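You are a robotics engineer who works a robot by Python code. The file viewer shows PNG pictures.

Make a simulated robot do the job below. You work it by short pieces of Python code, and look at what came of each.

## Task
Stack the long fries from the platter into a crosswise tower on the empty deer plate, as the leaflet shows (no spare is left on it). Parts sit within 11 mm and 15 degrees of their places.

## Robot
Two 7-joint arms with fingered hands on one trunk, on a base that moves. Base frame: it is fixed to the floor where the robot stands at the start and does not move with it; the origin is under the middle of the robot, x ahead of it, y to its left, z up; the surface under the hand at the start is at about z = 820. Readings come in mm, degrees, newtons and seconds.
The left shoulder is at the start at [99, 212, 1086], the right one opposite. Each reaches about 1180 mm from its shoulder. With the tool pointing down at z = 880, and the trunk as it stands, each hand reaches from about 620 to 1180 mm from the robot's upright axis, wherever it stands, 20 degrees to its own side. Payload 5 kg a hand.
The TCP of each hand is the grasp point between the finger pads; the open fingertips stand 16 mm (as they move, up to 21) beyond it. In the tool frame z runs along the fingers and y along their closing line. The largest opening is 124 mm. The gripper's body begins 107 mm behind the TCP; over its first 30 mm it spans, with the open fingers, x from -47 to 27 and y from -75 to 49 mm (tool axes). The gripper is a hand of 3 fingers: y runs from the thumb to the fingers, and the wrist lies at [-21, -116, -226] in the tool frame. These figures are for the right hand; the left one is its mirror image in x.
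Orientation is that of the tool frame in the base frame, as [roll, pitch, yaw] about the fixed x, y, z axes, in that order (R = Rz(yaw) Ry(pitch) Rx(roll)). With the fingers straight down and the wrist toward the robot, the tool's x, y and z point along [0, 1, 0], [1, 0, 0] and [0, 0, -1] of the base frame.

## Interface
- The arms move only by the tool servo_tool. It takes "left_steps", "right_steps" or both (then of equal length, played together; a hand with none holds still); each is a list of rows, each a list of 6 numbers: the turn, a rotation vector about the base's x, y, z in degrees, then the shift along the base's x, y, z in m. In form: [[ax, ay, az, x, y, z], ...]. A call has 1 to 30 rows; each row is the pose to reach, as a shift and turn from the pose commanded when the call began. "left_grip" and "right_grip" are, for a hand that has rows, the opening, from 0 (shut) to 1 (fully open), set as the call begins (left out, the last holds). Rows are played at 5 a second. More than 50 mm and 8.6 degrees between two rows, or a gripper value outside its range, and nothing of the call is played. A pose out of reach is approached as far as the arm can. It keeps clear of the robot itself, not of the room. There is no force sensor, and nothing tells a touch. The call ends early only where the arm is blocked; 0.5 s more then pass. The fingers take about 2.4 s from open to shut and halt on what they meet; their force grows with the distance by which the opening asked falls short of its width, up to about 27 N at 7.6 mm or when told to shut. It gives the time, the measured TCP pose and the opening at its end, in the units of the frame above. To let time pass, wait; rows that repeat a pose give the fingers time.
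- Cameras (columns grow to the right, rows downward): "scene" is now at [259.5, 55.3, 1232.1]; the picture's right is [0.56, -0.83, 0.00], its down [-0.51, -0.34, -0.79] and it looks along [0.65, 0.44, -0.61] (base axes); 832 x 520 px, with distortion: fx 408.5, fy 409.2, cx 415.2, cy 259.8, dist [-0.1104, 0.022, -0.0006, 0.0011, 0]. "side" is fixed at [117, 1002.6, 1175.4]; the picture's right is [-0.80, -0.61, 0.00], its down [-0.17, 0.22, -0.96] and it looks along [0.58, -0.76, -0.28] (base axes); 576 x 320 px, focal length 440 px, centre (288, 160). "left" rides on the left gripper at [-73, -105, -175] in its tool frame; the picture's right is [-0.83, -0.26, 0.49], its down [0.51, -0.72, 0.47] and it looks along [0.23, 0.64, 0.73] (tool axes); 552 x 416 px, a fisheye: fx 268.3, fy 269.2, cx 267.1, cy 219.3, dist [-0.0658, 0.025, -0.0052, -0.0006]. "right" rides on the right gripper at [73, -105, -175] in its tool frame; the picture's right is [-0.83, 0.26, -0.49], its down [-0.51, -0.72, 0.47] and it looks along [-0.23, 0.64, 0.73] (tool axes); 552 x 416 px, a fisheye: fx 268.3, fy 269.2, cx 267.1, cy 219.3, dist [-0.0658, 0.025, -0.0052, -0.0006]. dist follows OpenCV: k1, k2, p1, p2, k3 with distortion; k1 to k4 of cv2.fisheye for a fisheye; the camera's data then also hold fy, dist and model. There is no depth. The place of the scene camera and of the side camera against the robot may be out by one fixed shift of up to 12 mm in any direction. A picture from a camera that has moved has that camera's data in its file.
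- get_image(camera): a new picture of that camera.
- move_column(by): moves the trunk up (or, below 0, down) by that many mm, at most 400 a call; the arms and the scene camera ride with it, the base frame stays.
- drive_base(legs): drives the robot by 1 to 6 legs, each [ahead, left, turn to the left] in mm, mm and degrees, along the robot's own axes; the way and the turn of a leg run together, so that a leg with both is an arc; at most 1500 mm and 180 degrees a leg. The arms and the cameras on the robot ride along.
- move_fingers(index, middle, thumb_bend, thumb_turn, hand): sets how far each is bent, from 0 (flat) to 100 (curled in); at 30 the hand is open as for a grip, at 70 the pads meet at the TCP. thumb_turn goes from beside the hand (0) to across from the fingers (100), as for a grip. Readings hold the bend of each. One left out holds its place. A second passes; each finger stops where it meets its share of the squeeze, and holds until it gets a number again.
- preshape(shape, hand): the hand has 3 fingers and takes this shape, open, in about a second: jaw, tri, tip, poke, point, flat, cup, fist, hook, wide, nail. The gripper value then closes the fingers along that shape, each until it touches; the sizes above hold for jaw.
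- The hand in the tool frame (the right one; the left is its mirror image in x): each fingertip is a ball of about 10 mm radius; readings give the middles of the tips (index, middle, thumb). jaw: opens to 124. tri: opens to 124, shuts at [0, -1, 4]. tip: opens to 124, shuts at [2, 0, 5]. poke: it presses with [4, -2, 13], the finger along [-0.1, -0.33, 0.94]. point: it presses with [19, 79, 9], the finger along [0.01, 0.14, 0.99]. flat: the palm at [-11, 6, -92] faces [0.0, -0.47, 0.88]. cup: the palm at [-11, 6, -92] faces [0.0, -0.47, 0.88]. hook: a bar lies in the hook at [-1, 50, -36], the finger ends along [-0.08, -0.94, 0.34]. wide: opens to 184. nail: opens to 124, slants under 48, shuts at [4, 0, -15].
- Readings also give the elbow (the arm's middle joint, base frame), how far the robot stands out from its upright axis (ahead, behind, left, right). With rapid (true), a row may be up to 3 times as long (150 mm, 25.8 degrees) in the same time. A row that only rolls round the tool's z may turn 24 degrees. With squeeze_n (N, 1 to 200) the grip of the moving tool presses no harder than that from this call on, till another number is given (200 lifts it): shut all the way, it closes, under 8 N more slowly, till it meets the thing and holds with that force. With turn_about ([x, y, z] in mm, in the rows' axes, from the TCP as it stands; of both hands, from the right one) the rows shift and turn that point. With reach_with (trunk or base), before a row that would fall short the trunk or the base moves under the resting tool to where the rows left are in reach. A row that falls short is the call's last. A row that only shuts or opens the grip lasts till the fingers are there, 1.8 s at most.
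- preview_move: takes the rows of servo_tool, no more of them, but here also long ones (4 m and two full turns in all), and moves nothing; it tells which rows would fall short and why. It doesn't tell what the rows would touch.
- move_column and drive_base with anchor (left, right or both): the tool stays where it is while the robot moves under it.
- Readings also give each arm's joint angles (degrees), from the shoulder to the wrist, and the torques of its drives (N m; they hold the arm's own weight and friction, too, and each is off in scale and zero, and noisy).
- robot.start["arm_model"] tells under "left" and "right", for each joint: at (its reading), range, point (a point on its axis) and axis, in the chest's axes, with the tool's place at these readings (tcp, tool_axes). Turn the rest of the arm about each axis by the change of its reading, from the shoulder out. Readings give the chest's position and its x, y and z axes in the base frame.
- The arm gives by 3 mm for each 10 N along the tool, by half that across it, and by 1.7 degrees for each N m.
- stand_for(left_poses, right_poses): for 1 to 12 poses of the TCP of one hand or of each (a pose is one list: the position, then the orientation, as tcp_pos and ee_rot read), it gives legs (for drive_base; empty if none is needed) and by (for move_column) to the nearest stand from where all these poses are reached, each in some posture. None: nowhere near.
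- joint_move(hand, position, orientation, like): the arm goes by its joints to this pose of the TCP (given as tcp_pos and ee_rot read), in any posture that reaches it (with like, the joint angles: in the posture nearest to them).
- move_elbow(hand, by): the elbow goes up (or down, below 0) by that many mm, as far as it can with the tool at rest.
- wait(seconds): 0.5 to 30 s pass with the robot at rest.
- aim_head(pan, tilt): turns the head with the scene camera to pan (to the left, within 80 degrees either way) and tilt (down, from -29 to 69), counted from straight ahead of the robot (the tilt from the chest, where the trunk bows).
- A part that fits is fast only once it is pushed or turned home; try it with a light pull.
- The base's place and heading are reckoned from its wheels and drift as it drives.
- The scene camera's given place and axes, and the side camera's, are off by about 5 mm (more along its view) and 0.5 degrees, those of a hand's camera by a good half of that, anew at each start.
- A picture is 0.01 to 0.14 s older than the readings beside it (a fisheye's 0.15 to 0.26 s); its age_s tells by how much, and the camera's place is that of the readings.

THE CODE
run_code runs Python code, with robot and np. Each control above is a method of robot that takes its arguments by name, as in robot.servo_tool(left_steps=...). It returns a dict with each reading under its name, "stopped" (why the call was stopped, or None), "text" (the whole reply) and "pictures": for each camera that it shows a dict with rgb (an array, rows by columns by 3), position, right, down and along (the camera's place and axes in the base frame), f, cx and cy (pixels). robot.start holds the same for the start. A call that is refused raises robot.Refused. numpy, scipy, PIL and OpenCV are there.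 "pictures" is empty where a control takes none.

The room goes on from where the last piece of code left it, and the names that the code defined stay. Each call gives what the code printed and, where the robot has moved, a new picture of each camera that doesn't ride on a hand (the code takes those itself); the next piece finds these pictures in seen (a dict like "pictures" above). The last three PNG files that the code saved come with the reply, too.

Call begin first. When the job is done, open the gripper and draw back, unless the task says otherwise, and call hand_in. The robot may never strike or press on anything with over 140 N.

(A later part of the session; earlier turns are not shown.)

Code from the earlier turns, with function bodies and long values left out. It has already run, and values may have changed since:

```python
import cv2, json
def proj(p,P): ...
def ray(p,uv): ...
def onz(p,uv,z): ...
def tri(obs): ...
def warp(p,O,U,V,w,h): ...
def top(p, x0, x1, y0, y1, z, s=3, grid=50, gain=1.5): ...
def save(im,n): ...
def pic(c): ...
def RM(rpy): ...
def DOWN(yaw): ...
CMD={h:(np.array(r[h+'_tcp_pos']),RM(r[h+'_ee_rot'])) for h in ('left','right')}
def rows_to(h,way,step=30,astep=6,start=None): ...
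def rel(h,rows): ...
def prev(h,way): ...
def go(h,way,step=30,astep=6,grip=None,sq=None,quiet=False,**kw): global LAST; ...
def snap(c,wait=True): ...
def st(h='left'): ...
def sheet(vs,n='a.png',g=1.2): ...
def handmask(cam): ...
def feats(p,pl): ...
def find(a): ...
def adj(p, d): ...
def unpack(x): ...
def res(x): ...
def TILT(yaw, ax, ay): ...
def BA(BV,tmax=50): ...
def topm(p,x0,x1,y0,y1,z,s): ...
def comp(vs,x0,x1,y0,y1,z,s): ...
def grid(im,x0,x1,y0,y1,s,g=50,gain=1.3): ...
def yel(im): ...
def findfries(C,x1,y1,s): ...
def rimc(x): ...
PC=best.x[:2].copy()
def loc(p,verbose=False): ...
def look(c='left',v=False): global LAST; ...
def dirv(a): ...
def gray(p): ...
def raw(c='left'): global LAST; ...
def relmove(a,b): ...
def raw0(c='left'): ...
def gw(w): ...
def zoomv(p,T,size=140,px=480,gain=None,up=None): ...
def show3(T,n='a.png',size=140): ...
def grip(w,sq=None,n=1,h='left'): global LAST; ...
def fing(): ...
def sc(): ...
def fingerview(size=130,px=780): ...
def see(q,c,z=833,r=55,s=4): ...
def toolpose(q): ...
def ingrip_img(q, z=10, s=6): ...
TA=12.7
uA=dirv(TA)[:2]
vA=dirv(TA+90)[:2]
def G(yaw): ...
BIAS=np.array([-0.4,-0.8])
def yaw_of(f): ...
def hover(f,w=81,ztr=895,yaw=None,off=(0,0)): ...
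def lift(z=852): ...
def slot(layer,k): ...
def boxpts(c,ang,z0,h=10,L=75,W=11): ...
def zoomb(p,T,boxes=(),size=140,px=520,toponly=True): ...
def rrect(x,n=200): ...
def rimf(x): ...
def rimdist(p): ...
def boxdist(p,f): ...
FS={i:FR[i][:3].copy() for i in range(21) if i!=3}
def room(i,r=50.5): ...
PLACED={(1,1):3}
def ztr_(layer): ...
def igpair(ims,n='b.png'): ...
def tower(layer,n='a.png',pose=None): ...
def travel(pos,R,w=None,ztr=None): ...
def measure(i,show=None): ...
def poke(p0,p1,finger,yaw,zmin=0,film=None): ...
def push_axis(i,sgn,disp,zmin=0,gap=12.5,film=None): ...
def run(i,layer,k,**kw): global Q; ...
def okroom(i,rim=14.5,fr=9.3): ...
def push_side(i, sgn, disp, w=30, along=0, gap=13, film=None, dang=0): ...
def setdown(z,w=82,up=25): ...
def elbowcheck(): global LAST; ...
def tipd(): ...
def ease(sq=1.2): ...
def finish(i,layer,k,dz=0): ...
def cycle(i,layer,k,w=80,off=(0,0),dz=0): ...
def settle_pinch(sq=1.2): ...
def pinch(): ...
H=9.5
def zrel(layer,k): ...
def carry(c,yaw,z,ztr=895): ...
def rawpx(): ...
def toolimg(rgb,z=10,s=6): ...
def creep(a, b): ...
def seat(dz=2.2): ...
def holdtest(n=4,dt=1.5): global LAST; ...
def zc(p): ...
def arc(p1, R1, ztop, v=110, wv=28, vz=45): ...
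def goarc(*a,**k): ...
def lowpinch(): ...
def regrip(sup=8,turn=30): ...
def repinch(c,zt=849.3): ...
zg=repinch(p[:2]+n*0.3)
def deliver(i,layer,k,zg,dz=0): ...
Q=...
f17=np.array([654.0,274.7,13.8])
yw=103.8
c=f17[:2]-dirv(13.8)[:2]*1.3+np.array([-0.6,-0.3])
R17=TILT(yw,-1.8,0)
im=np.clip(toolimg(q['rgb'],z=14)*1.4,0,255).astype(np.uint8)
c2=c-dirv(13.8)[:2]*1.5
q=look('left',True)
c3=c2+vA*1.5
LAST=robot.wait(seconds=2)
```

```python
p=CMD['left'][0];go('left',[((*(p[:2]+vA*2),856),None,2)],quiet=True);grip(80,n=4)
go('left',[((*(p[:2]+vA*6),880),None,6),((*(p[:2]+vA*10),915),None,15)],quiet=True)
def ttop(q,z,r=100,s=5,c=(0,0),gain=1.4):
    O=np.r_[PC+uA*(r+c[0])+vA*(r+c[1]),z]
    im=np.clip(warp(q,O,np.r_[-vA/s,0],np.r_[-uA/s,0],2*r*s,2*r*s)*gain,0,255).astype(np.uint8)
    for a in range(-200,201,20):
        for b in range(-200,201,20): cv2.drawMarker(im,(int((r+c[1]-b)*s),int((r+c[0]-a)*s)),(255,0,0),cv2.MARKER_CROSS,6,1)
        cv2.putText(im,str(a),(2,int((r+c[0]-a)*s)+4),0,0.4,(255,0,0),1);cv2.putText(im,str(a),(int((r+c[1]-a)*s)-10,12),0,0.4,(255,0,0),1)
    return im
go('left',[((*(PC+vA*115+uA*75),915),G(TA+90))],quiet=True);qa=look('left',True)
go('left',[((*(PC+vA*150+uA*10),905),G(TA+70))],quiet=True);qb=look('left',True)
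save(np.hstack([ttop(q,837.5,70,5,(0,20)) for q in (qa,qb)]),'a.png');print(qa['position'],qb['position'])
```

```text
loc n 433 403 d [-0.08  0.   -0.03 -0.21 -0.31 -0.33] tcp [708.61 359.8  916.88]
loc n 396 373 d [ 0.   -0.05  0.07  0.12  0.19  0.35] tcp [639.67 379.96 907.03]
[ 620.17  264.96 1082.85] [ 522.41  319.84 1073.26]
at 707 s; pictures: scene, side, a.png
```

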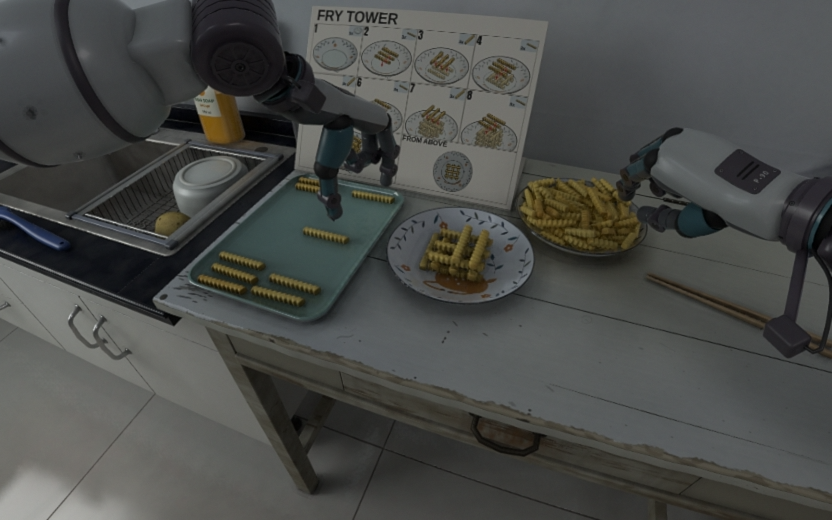

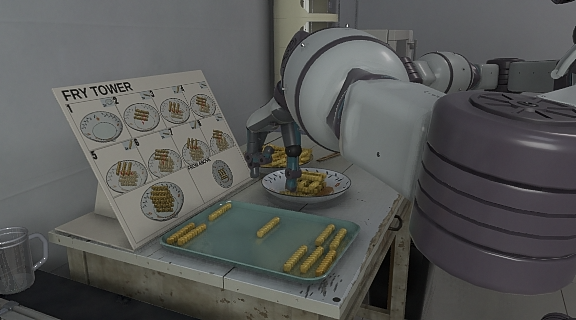

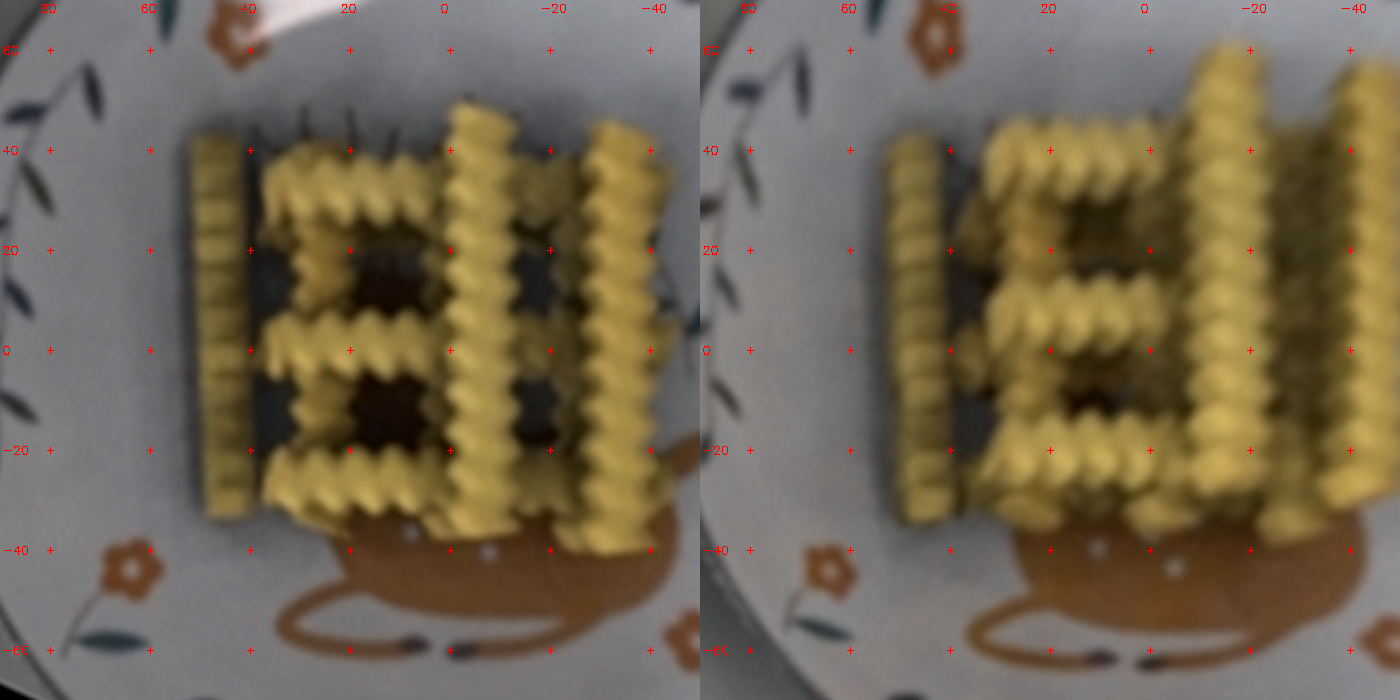

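```python
yw=TA+91.7;c=PC+uA*4.3+vA*45.3+np.array([-0.7,-0.5]);R17=TILT(yw,-2.5,0)
travel(np.r_[c,885],R17,w=79.5);go('left',[((*c,866),None,6),((*c,853),None,3)]);q0=look('left',True);fing()
for z in (850,848,846,844):
    go('left',[((*c,z),None,1.5)],quiet=True);q=look('left')
    d=q['tcp_t'][:2]-PC;print(z,LAST['left_tcp_pos'],q['tcp_t'],d@uA,d@vA,LAST['left_fingertips'][0],LAST['left_fingertips'][2],LAST['left_joint torques'])
    if q['tcp_t'][2]-z>2.5: break
show3(np.r_[c,840],'a.png',140)
```

```text
left [656.6, 275.3, 852.5] [177.5, 0.1, 104.3] err [ 2.5  0.1 -0.5] w 78.9
loc n 378 340 d [-0.04 -0.06  0.02  0.12  0.9   0.47] tcp [656.   275.91 851.92]
  w 78.9 [-0.6, 49.9, 5.9] [-0.1, -51.1, 3.6] [43.0, 93.0, 45.0, 100.0] [656.6, 275.3, 852.7] 710.8
850 [655.6, 275.5, 849.6] [655.31 274.9  850.51] 4.594959888075912 44.36797562241636 [-0.6, 49.9, 5.9] [-0.1, -51.1, 3.6] [26.36, 9.87, 11.88, 3.72, -1.15, 0.26, 0.23]
848 [655.5, 275.4, 849.3] [655.14 274.74 850.28] 4.391226316298472 44.249070546697205 [-0.6, 49.9, 5.9] [-0.1, -51.1, 3.6] [24.95, 9.11, 11.16, 1.92, -0.93, 0.19, 0.21]
846 [655.7, 274.4, 849.8] [656.3  274.17 850.26] 5.394335184926251 43.44474519086203 [0.5, 48.4, 4.6] [-0.1, -51.1, 3.6] [21.82, 10.36, 8.66, 2.05, -0.87, -0.31, 0.01]
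at 714 s; pictures: scene, side, a.png
```

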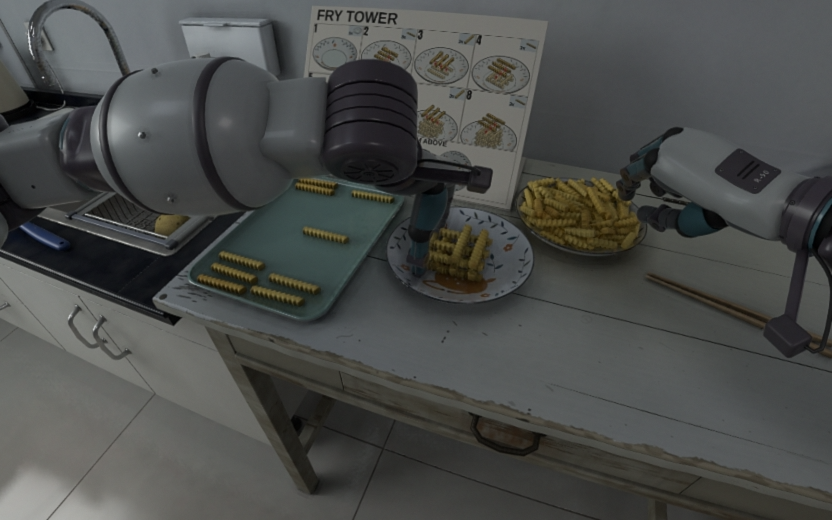

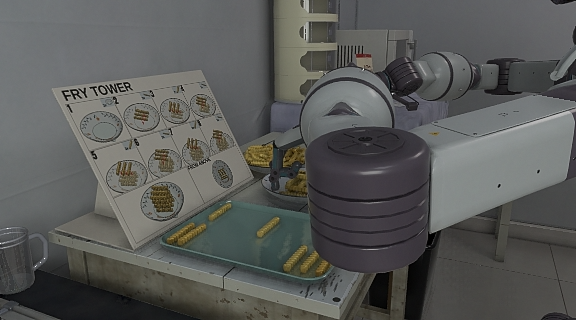

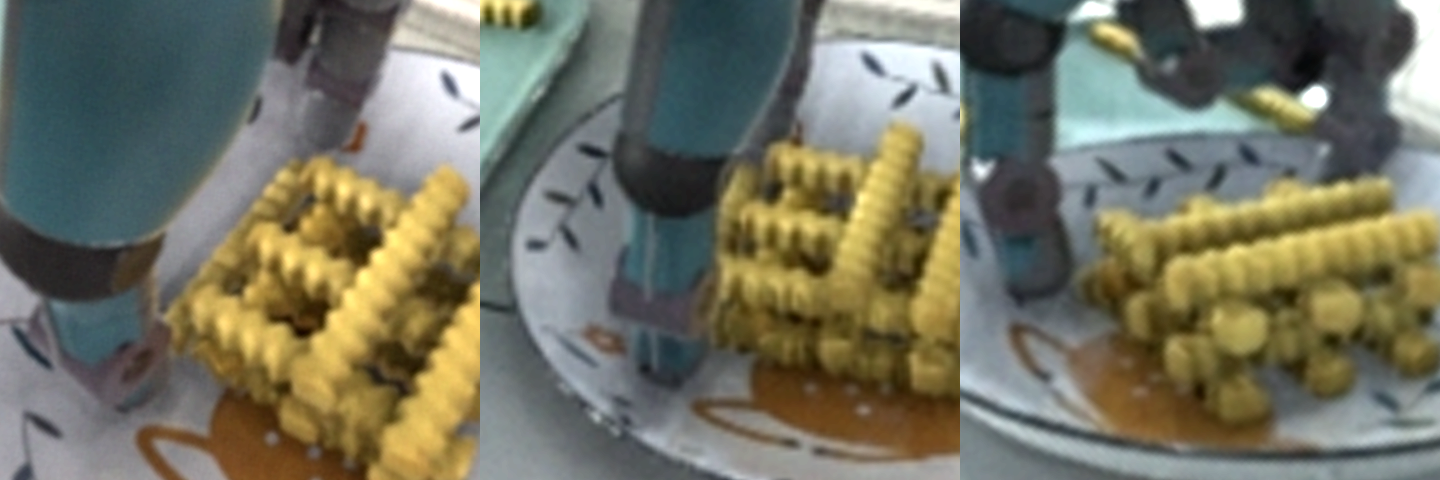

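```python
p=CMD['left'][0]
go('left',[((*(p[:2]+vA*2),858),None,3),((*(p[:2]+vA*6),880),None,6),((*(p[:2]+vA*15),905),None,15)],quiet=True)
RP=TILT(TA+90,-20,-22);TH=np.array([0,-51.2,3.6])
def TP(u,v,z): return np.r_[PC+uA*u+vA*v,z]
def ball(q,tip=TH):
    b=q['tcp_t']+q['rot_t'].apply(tip);d=b[:2]-PC;return np.array([d@uA,d@vA,b[2]])
def toball(u,v,z,R=None,tip=TH): return TP(u,v,z)+np.r_[-0.6,-0.4,0]-(R or RP).apply(tip)
print(RP.apply([[0,50,5],[0,-51,3.6],[21,-116,-226],[-73,-105,-175],[13,-4,-56]])-RP.apply(TH))
print(prev('left',[(toball(-45,49,885),RP),(toball(-45,49,843),RP),(toball(15,49,843),RP)])['text'][:200])
go('left',[(toball(-46,52,890),RP)],grip=gw(80));st()
go('left',[(toball(-45,48.5,858),None,6)]);q=look('left',True);print(ball(q))
show3(TP(-20,45,840),'a.png',140)
```

```text
[[  90.5    33.18   30.87]
 [   0.18    0.07    0.06]
 [-156.23   59.09  171.63]
 [-106.34  -35.96  165.89]
 [  14.79   43.39   62.03]]
every row is in reach
left fingertips at the last pose, as now bent (base frame): [[755.0, 315.0, 874.0], [679.0, 326.0, 906.0], [664.0, 282.0, 843.0]]
left [648.7, 289.5, 909.3] [159.9, 22.0, 102.6] err [ 1.   0.7 -0.1] w 81.5
  elbow [182.4, 685.8, 1057.6] [99.5, 83.8, -65.7, 141.9, 31.8, -61.9, 96.5] chest [84.5, -0.1, 1094.8]
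left [651.2, 287.1, 878.2] [159.9, 22.0, 102.7] err [1.8 1.5 0.8] w 81.5
loc n 338 311 d [-0.11 -0.05 -0.12  0.26 -0.48 -1.28] tcp [649.93 286.61 878.83]
[-44.94  48.99 859.47]
at 721 s; pictures: scene, side, a.png
```

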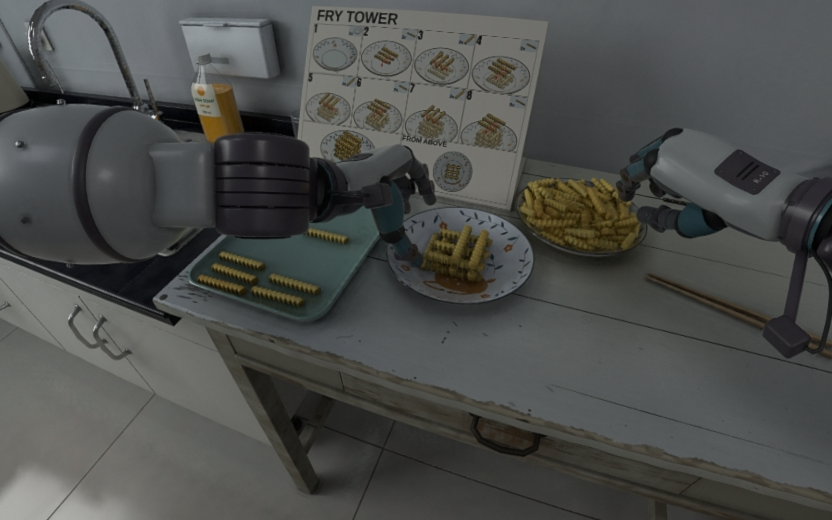

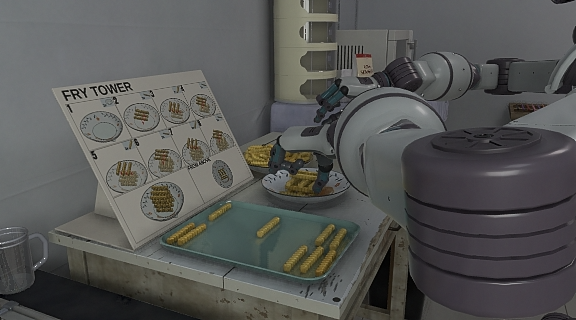

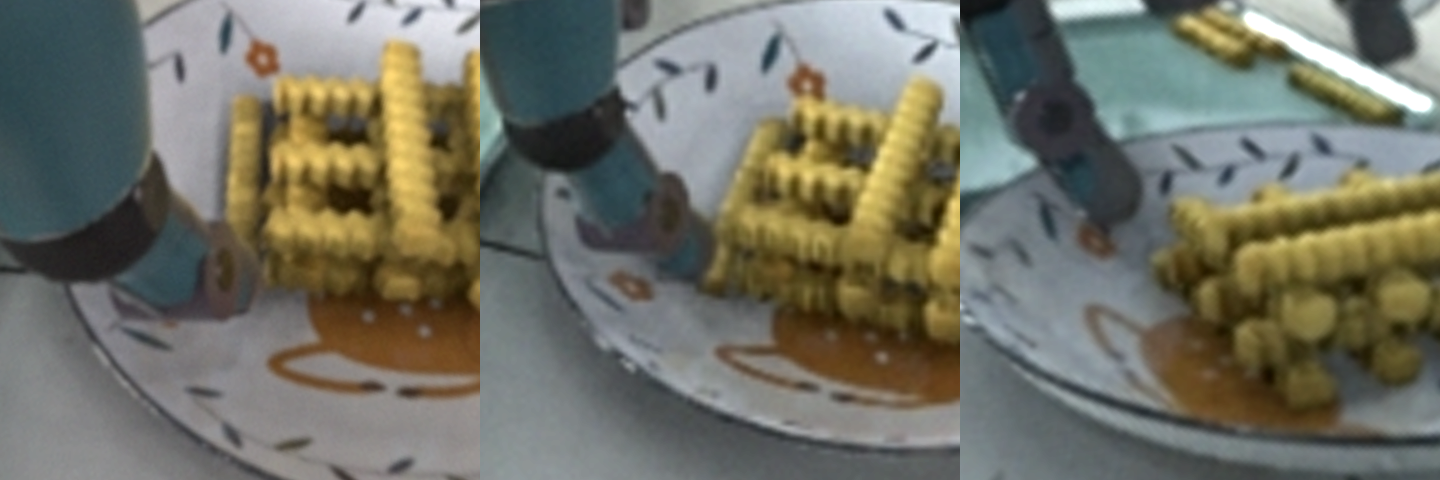

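```python
def Rs(u): return TILT(TA+90,np.interp(u,[-45,-40,-34,-27,-20],[-8,-11,-15,-19,-22]),np.interp(u,[-45,-40,-34,-27,-20],[-8,-11,-15,-19,-21]))
def zs(u): return np.interp(u,[-46,-40,-34],[843.8,842,841.3])
def bw(u,v,z=None): return (toball(u,v,zs(u) if z is None else z,Rs(u)),Rs(u),3)
go('left',[bw(-46,48,859)],astep=3,quiet=True)
go('left',[bw(-46,47.5,848),bw(-45.5,47.3)],astep=3,quiet=True);q=look('left');print(ball(q))
fl=[np.vstack([zoomv(q,TP(0,45,838),130,420),zoomv(sc(),TP(0,45,838),130,420)])]
for us in ([-43,-41,-39,-37],[-35,-33,-31,-29]):
    go('left',[bw(u,np.interp(u,[-45,-30],[47.3,48.6])) for u in us],astep=3,quiet=True);q=look('left');print(us[-1],ball(q))
    fl.append(np.vstack([zoomv(q,TP(0,45,838),130,420),zoomv(sc(),TP(0,45,838),130,420)]))
save(np.hstack(fl),'a.png')
```

```text
[-46.02  45.82 844.66]
-37 [-36.24  48.86 842.08]
-29 [-29.54  49.53 841.09]
at 727 s; pictures: scene, side, a.png
```

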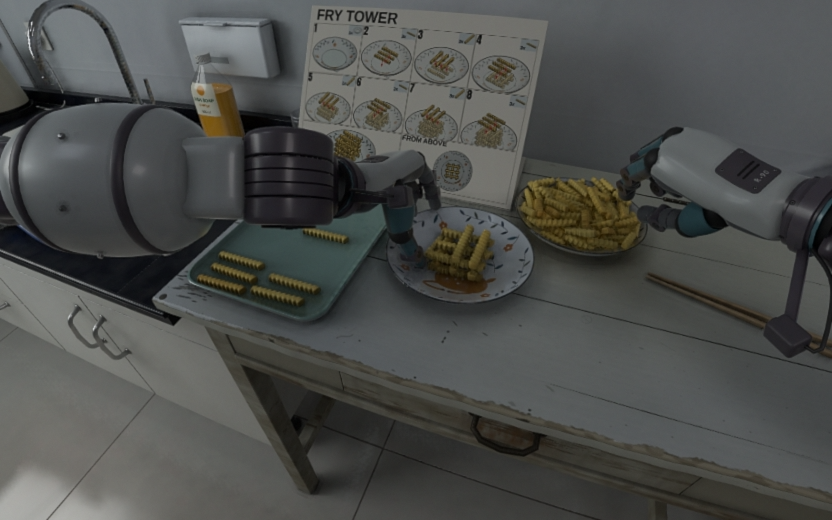

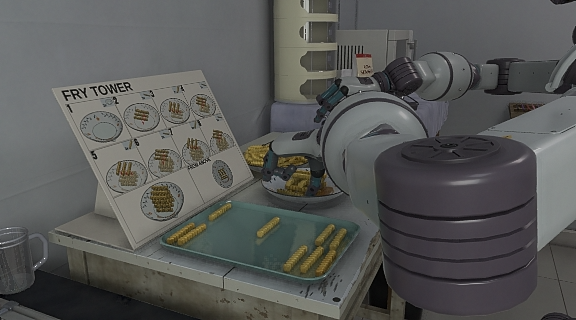

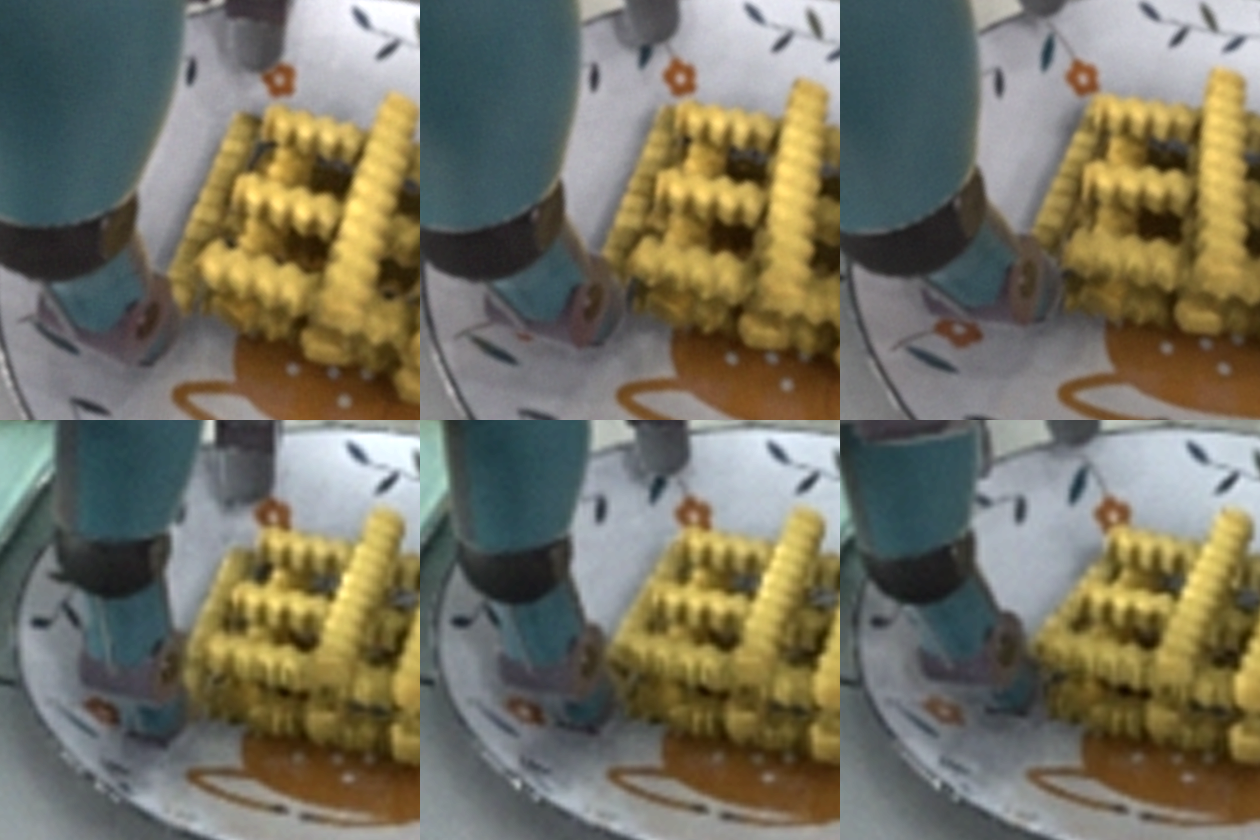

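```python
qs=look('scene');qr=look('right');q=look('left')
B=[boxpts(slot(l,k)[0],slot(l,k)[1]+90,828.5+(l-1)*H,h=H-0.5) for (l,k) in PLACED if l==4]
T=TP(0,10,845)
save(np.vstack([np.hstack([zoomb(x,T,B,140) for x in (Q[1],Q[2])]+[zoomb(qa,T,B,140)]),np.hstack([zoomb(x,T,B,140) for x in (qs,qr,q)])]),'a.png')
print(LAST['left_joint torques'],LAST['left_tcp_pos'],CMD['left'][0])
```

```text
[20.05, 15.66, 13.03, 3.35, -1.42, 0.35, 0.45] [665.9, 288.2, 859.6] [666.18 287.43 859.51]
at 729 s; pictures: scene, side, a.png
```

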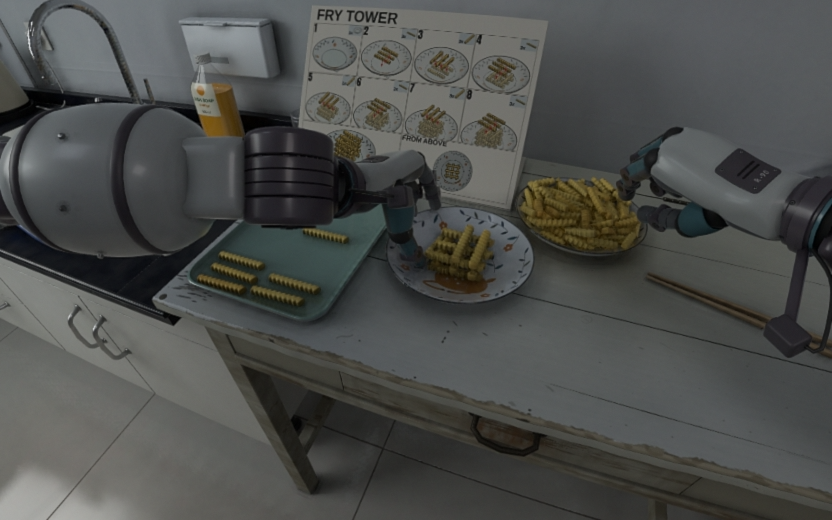

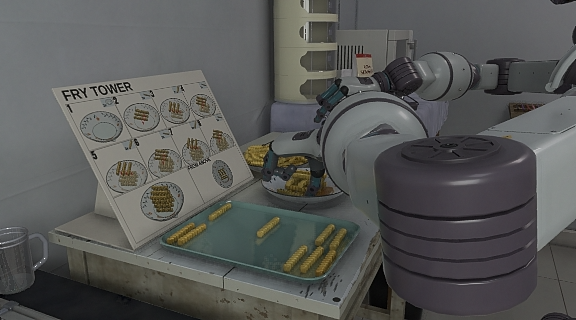

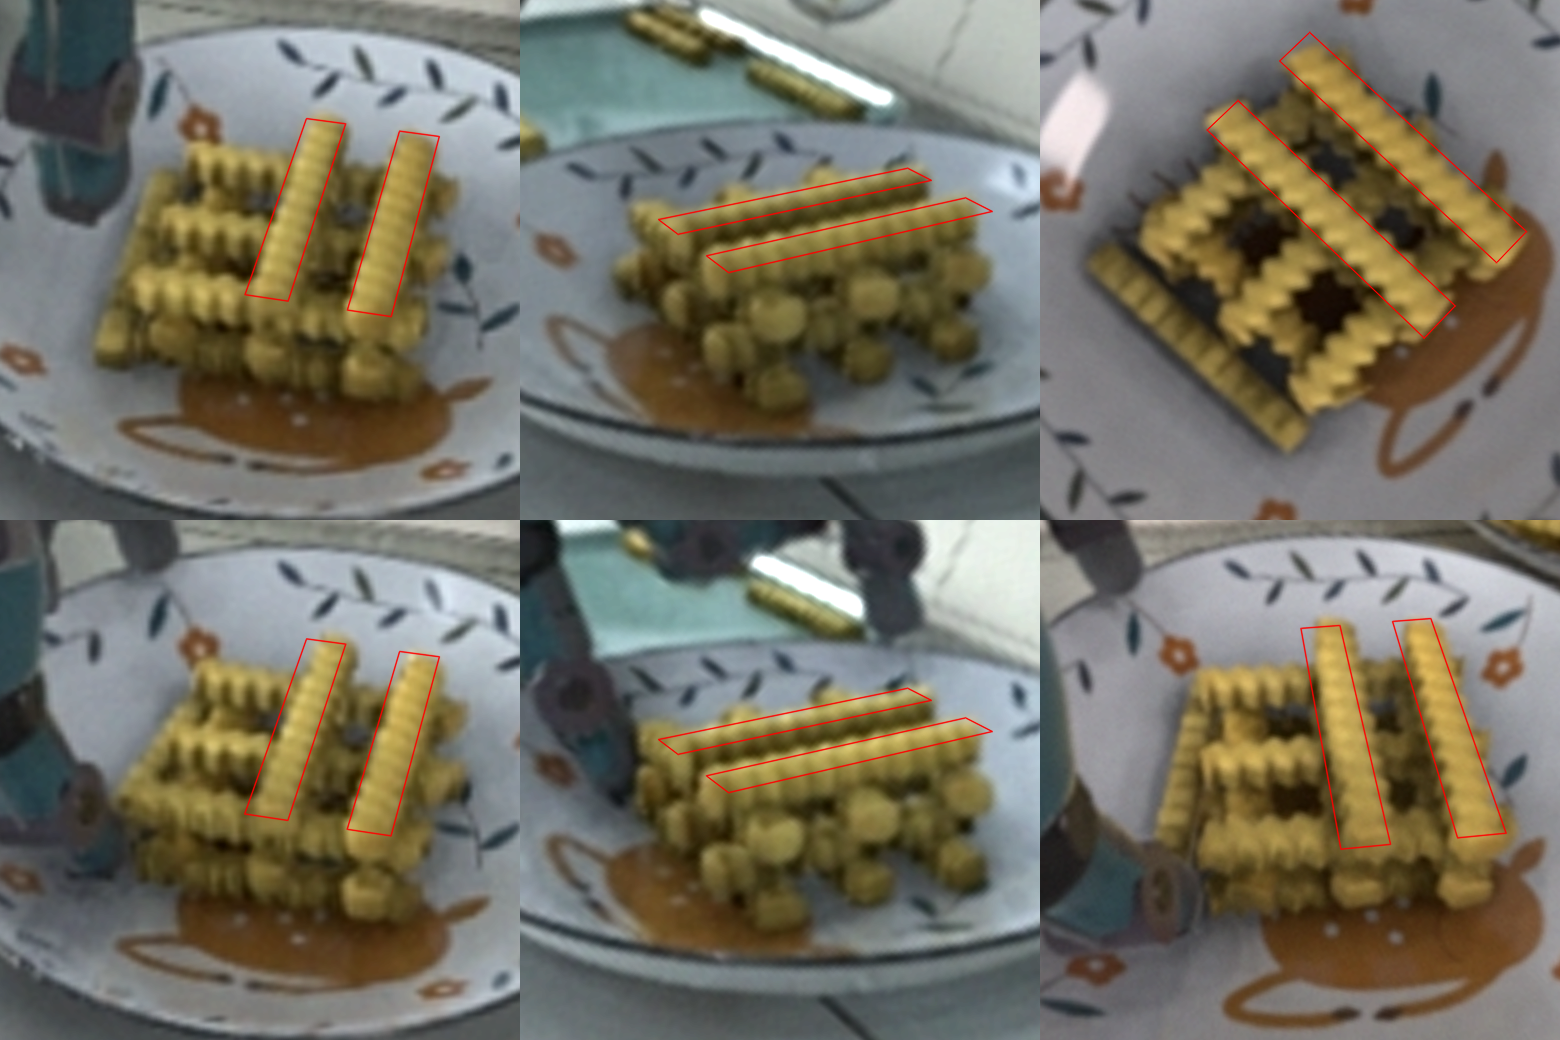

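```python
go('left',[bw(-32,49,842),bw(-35,49.5,845),bw(-36,51,852),bw(-36,53,868),bw(-36,55,885)],astep=3,quiet=True)
def over(u=70,v=115,z=915):
    go('left',[((*(PC+vA*v+uA*u),z),G(TA+90))],quiet=True);return look('left')
qa=over(100,115);qb=over(110,165,905);print(qa['position'],qb['position'],qa['n'],qb['n'])
save(np.hstack([ttop(q,837.5,70,5,(0,20)) for q in (qa,qb)]),'a.png')
```

```text
[ 646.18  269.69 1084.51] [ 643.58  320.53 1073.89] 334 370
at 736 s; pictures: scene, side, a.png
```

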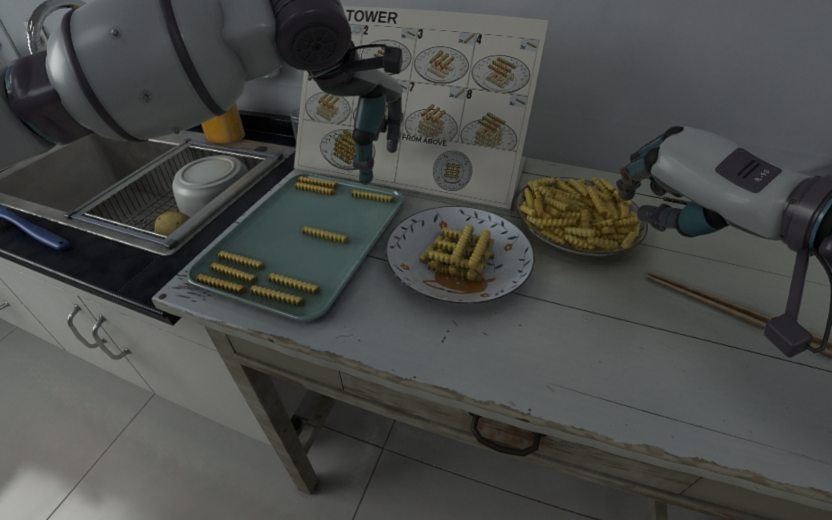

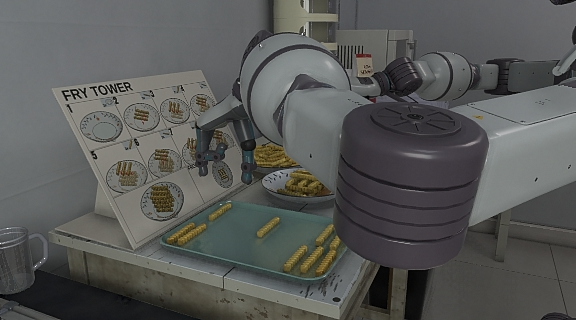

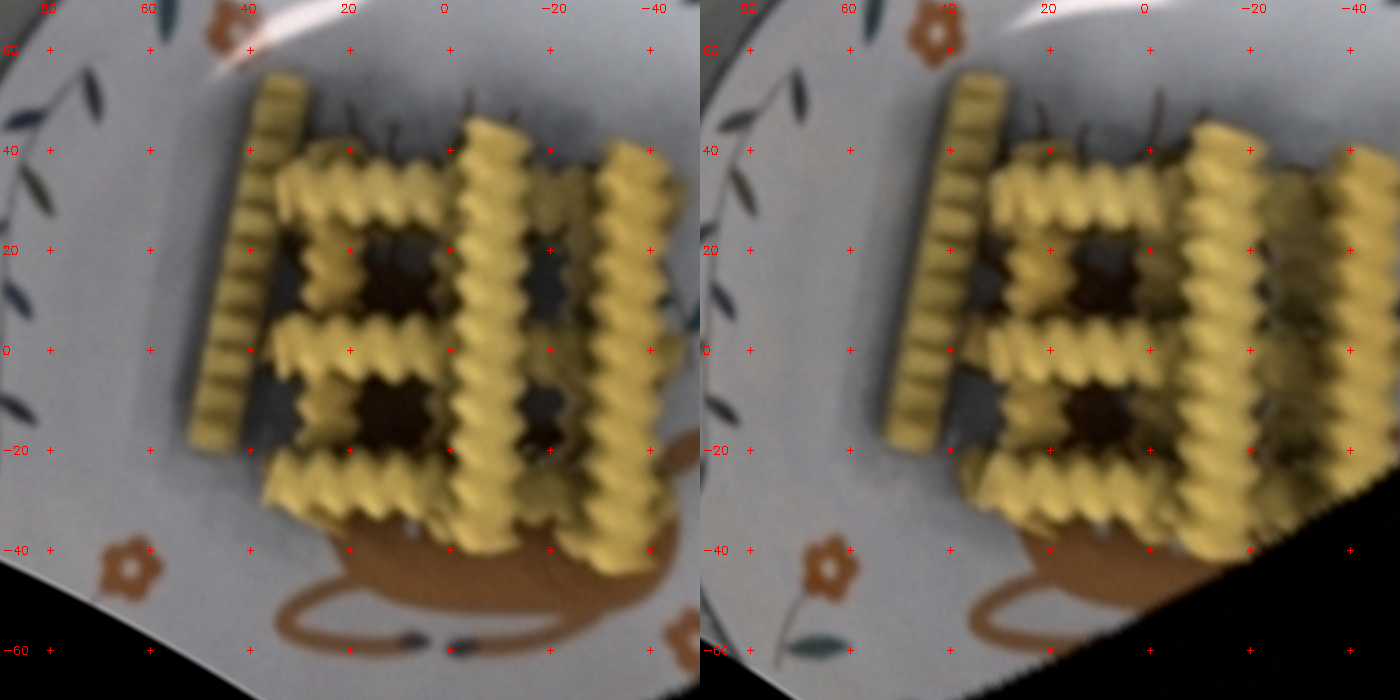

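```python
c=PC+np.array([-0.7,-0.5])+vA*(-8)
def tipsT(q):
    return [ball(q,np.array(LAST['left_fingertips'][k])) for k in (0,2)]
travel(np.r_[c,900],TILT(TA+90,-1,0),w=106)
go('left',[((*c,870),None,8),((*c,856),None,4)],quiet=True)
for w in (106,100,94):
    grip(w,4,n=3)
    for z in (851,848,846,844,842):
        go('left',[((*c,z),None,1.5)],quiet=True)
        if z>846 and LAST['left_tcp_pos'][2]-z<2: continue
        q=look('left');t=tipsT(q)
        print(w,z,q['tcp_t'][2].round(1),[(np.hypot(*b[:2]).round(1),b[2].round(1)) for b in t])
        if q['tcp_t'][2]-z>2.2: break
    if w==94: show3(np.r_[c,845],'a.png',160)
    go('left',[((*c,854),None,3)],quiet=True)
grip(100,n=3);go('left',[((*c,870),None,6),((*c,905),None,12)],quiet=True)
```

```text
106 846 847.8 [(np.float64(63.2), np.float64(843.6)), (np.float64(65.9), np.float64(844.1))]
106 844 847.6 [(np.float64(63.5), np.float64(843.2)), (np.float64(64.4), np.float64(844.2))]
100 846 848.6 [(np.float64(60.8), np.float64(844.7)), (np.float64(61.8), np.float64(844.0))]
94 851 853.2 [(np.float64(60.0), np.float64(849.1)), (np.float64(57.0), np.float64(849.2))]
at 758 s; pictures: scene, side, a.png
```

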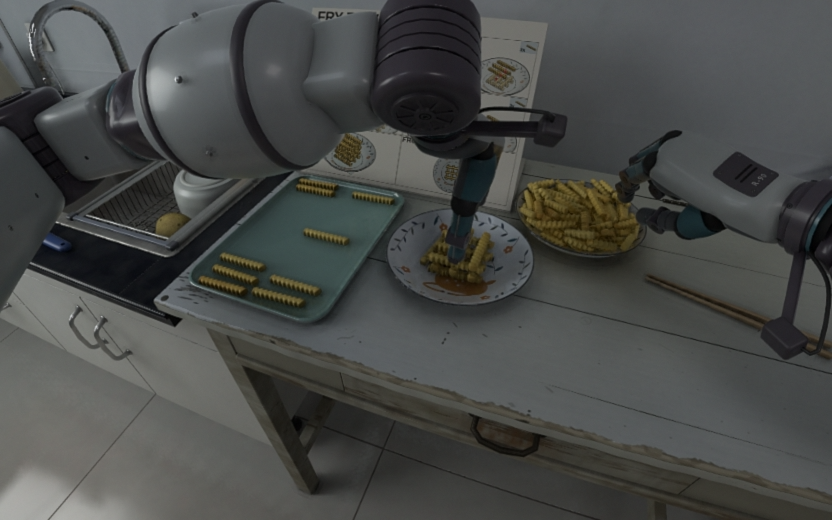

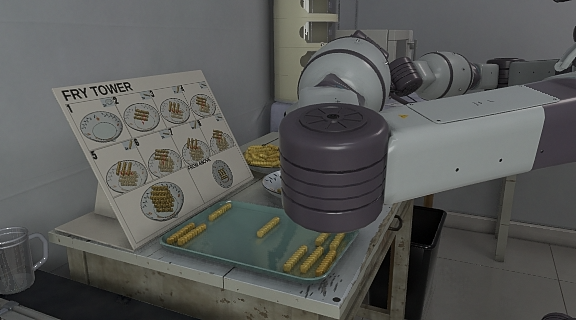

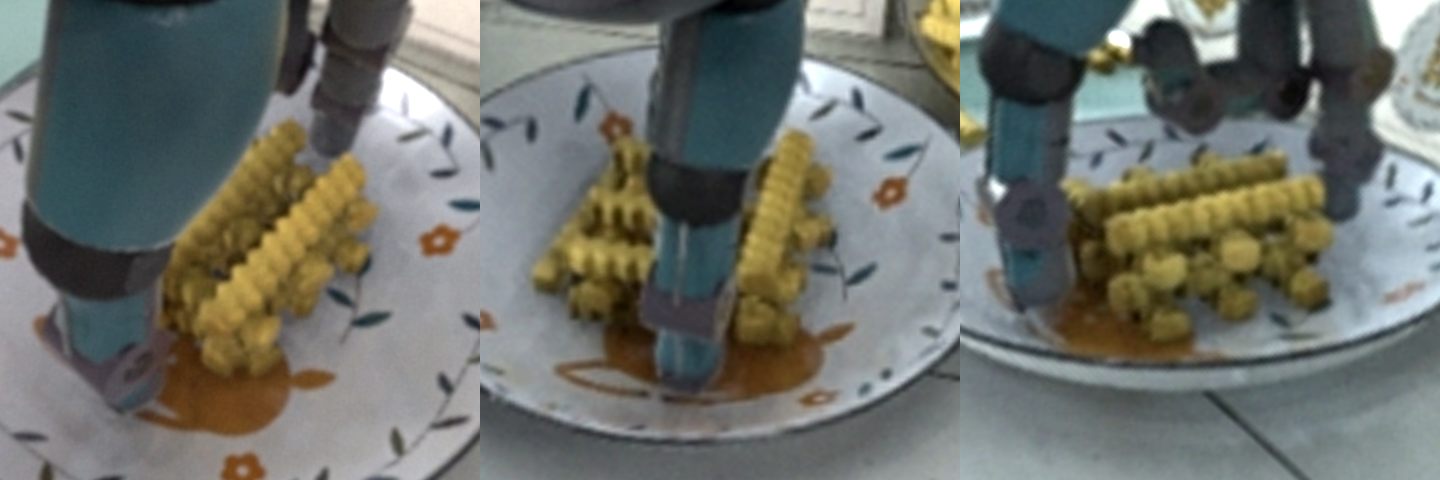

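```python
IX=np.array([0,49.8,5.1])
def zplate(u,v): return float(np.interp(np.hypot(u,v),[0,52,57,64,70,80],[839.3,839.3,840.0,843.5,847,853]))
a_=np.array([np.cos(np.radians(11)),-np.sin(np.radians(11))]);E=np.array([54.8,33.2])
RI=TILT(TA+90-11,11,-5)
def iw(s,dz=0.4): 
    p=E+a_*s;return (toball(p[0],p[1],zplate(*p)+dz,RI,IX),RI,2.5)
travel(iw(10,40)[0],RI,w=80);st()
go('left',[(iw(10,14)[0],RI,6),(iw(10,4)[0],RI,3),iw(9)],quiet=True);q=look('left');print(ball(q,IX))
def two(q,T,s=130,px=420): return np.vstack([zoomv(q,T,s,px),zoomv(sc(),T,s,px)])
fl=[two(q,TP(15,40,838))]
for ss in ([7.5,6,4.5,3],[1.5,0,-1.5]):
    go('left',[iw(s) for s in ss],quiet=True);q=look('left');print(ss[-1],ball(q,IX),E+a_*ss[-1]);fl.append(two(q,TP(15,40,838)))
save(np.hstack(fl),'b.png')
go('left',[iw(1,2),(iw(3,10)[0],RI,4),(iw(4,45)[0],RI,10)],quiet=True)
qa=over(100,115);save(ttop(qa,837.5,75,6,(0,10)),'a.png')
```

```text
elbow [312.1, 640.0, 1045.6] [110.8, 67.0, -64.0, 121.6, 72.7, -84.0, 54.9] chest [82.5, -0.6, 1097.8]
[ 65.37  32.17 849.47]
3 [ 58.14  30.94 843.73] [57.74 32.63]
-1.5 [ 52.94  34.   842.26] [53.33 33.49]
at 769 s; pictures: scene, side, b.png, a.png
```

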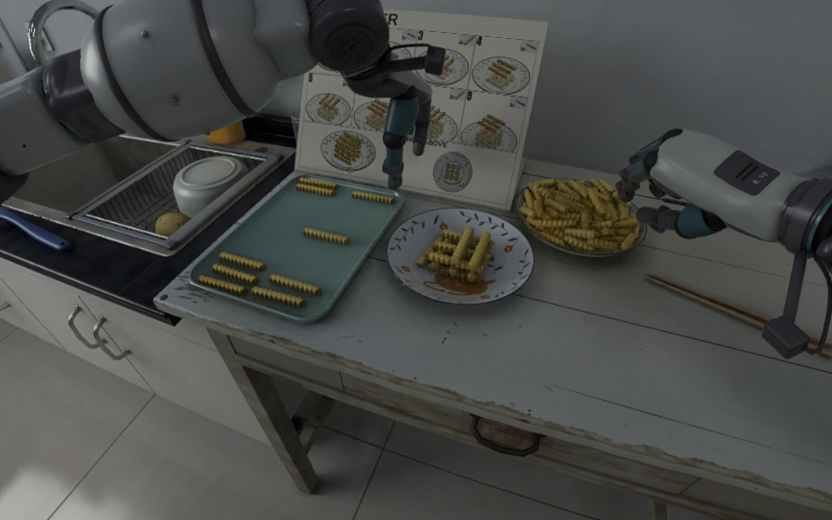

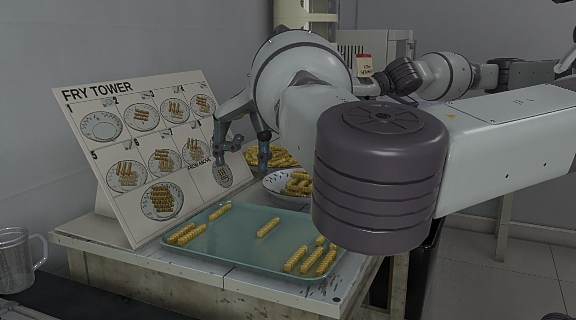

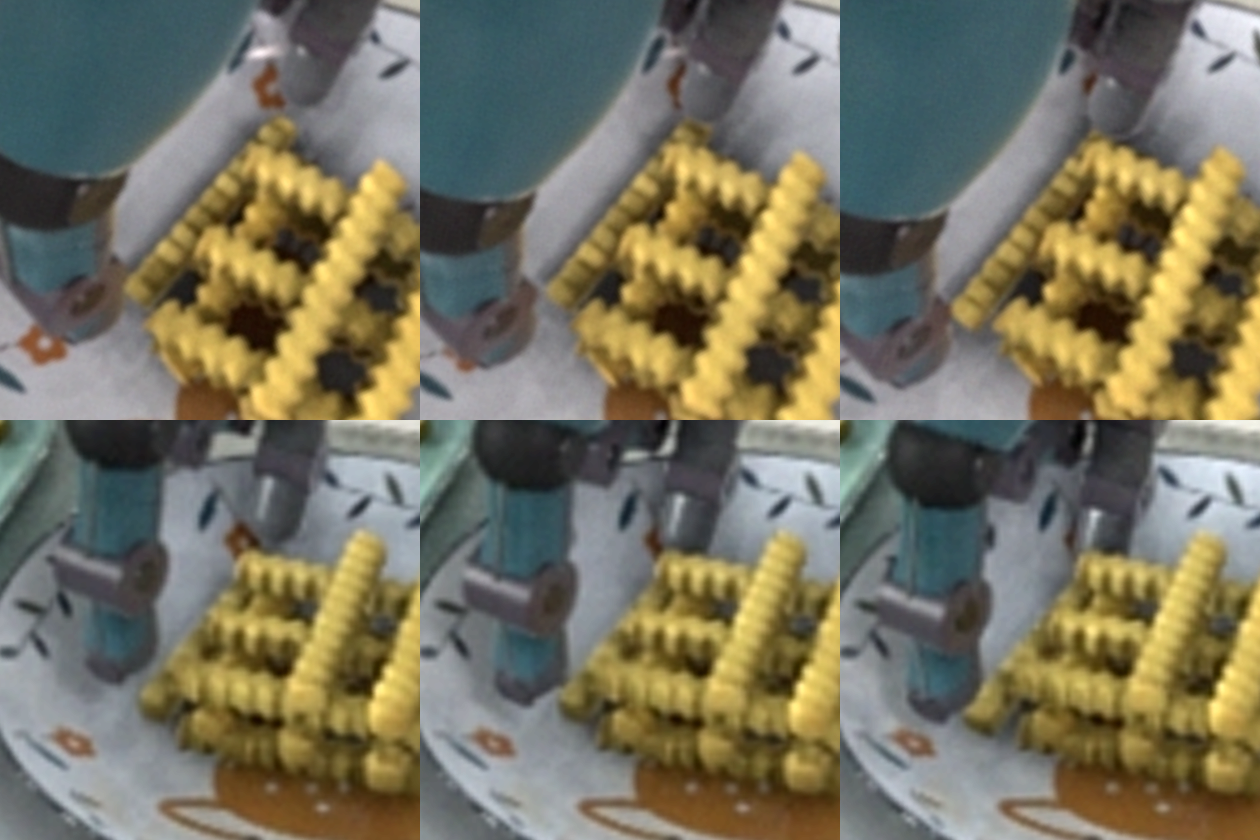

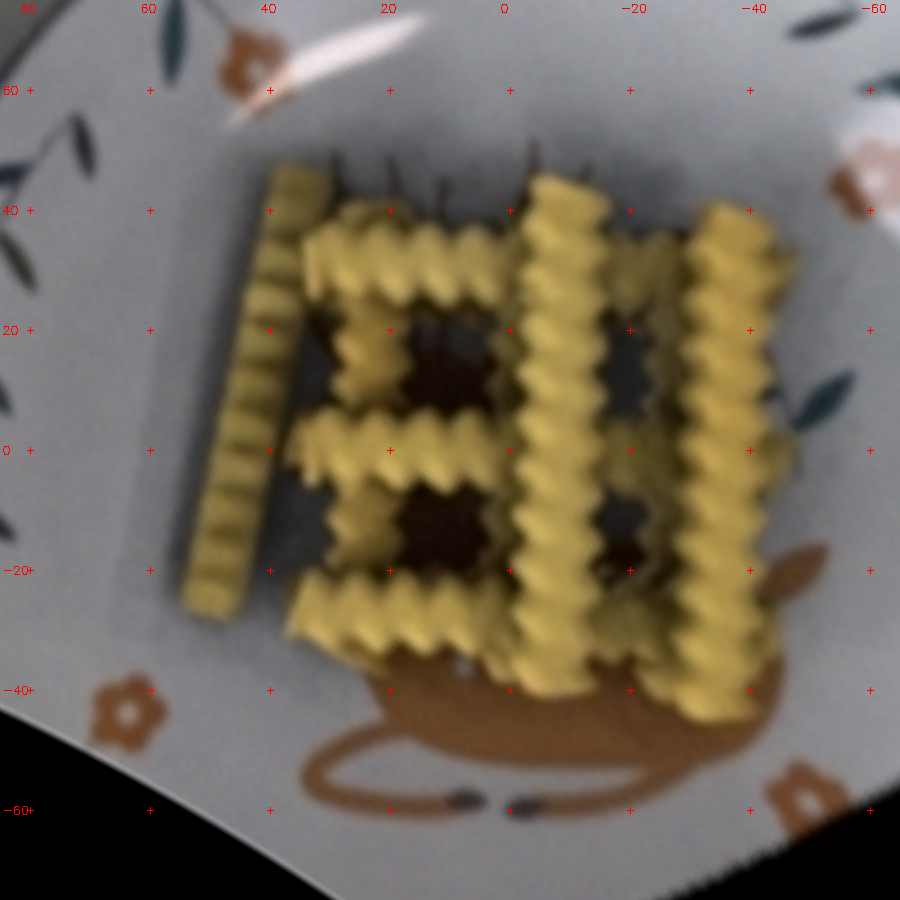

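```python
RB=TILT(TA+90+2.5,-1.8,-14)
travel(np.r_[PC+uA*2+vA*72,895],RB,w=24);grip(24,4,n=3);fing()
MID=np.array([-1.2,0,4.4])
def pw(v,dz=0.7): return (toball(2,v,max(zplate(24.5,v),zplate(-20.5,v))+dz,RB,MID),RB,2.5)
go('left',[(pw(65,14)[0],RB,8),(pw(65,4)[0],RB,3),pw(64)],quiet=True);q=look('left');print(tipsT(q))
fl=[two(q,TP(0,25,842),140)]
for vs in ([62,60,58,56],[54,52,50]):
    go('left',[pw(v) for v in vs],quiet=True);q=look('left');print(vs[-1],tipsT(q));fl.append(two(q,TP(0,25,842),140))
save(np.hstack(fl),'b.png')
```

```text
w 22.3 [-2.9, 22.1, 6.2] [-0.3, -22.8, 4.6] [61.0, 93.0, 63.0, 100.0] [647.8, 302.1, 896.2] 773.2
[array([ 27.6 ,  63.01, 845.18]), array([-19.23,  64.98, 846.71])]
56 [array([ 23.25,  56.11, 842.83]), array([-22.63,  55.82, 843.61])]
50 [array([ 25.28,  51.44, 842.11]), array([-20.51,  51.97, 841.57])]
at 779 s; pictures: scene, side, b.png
```

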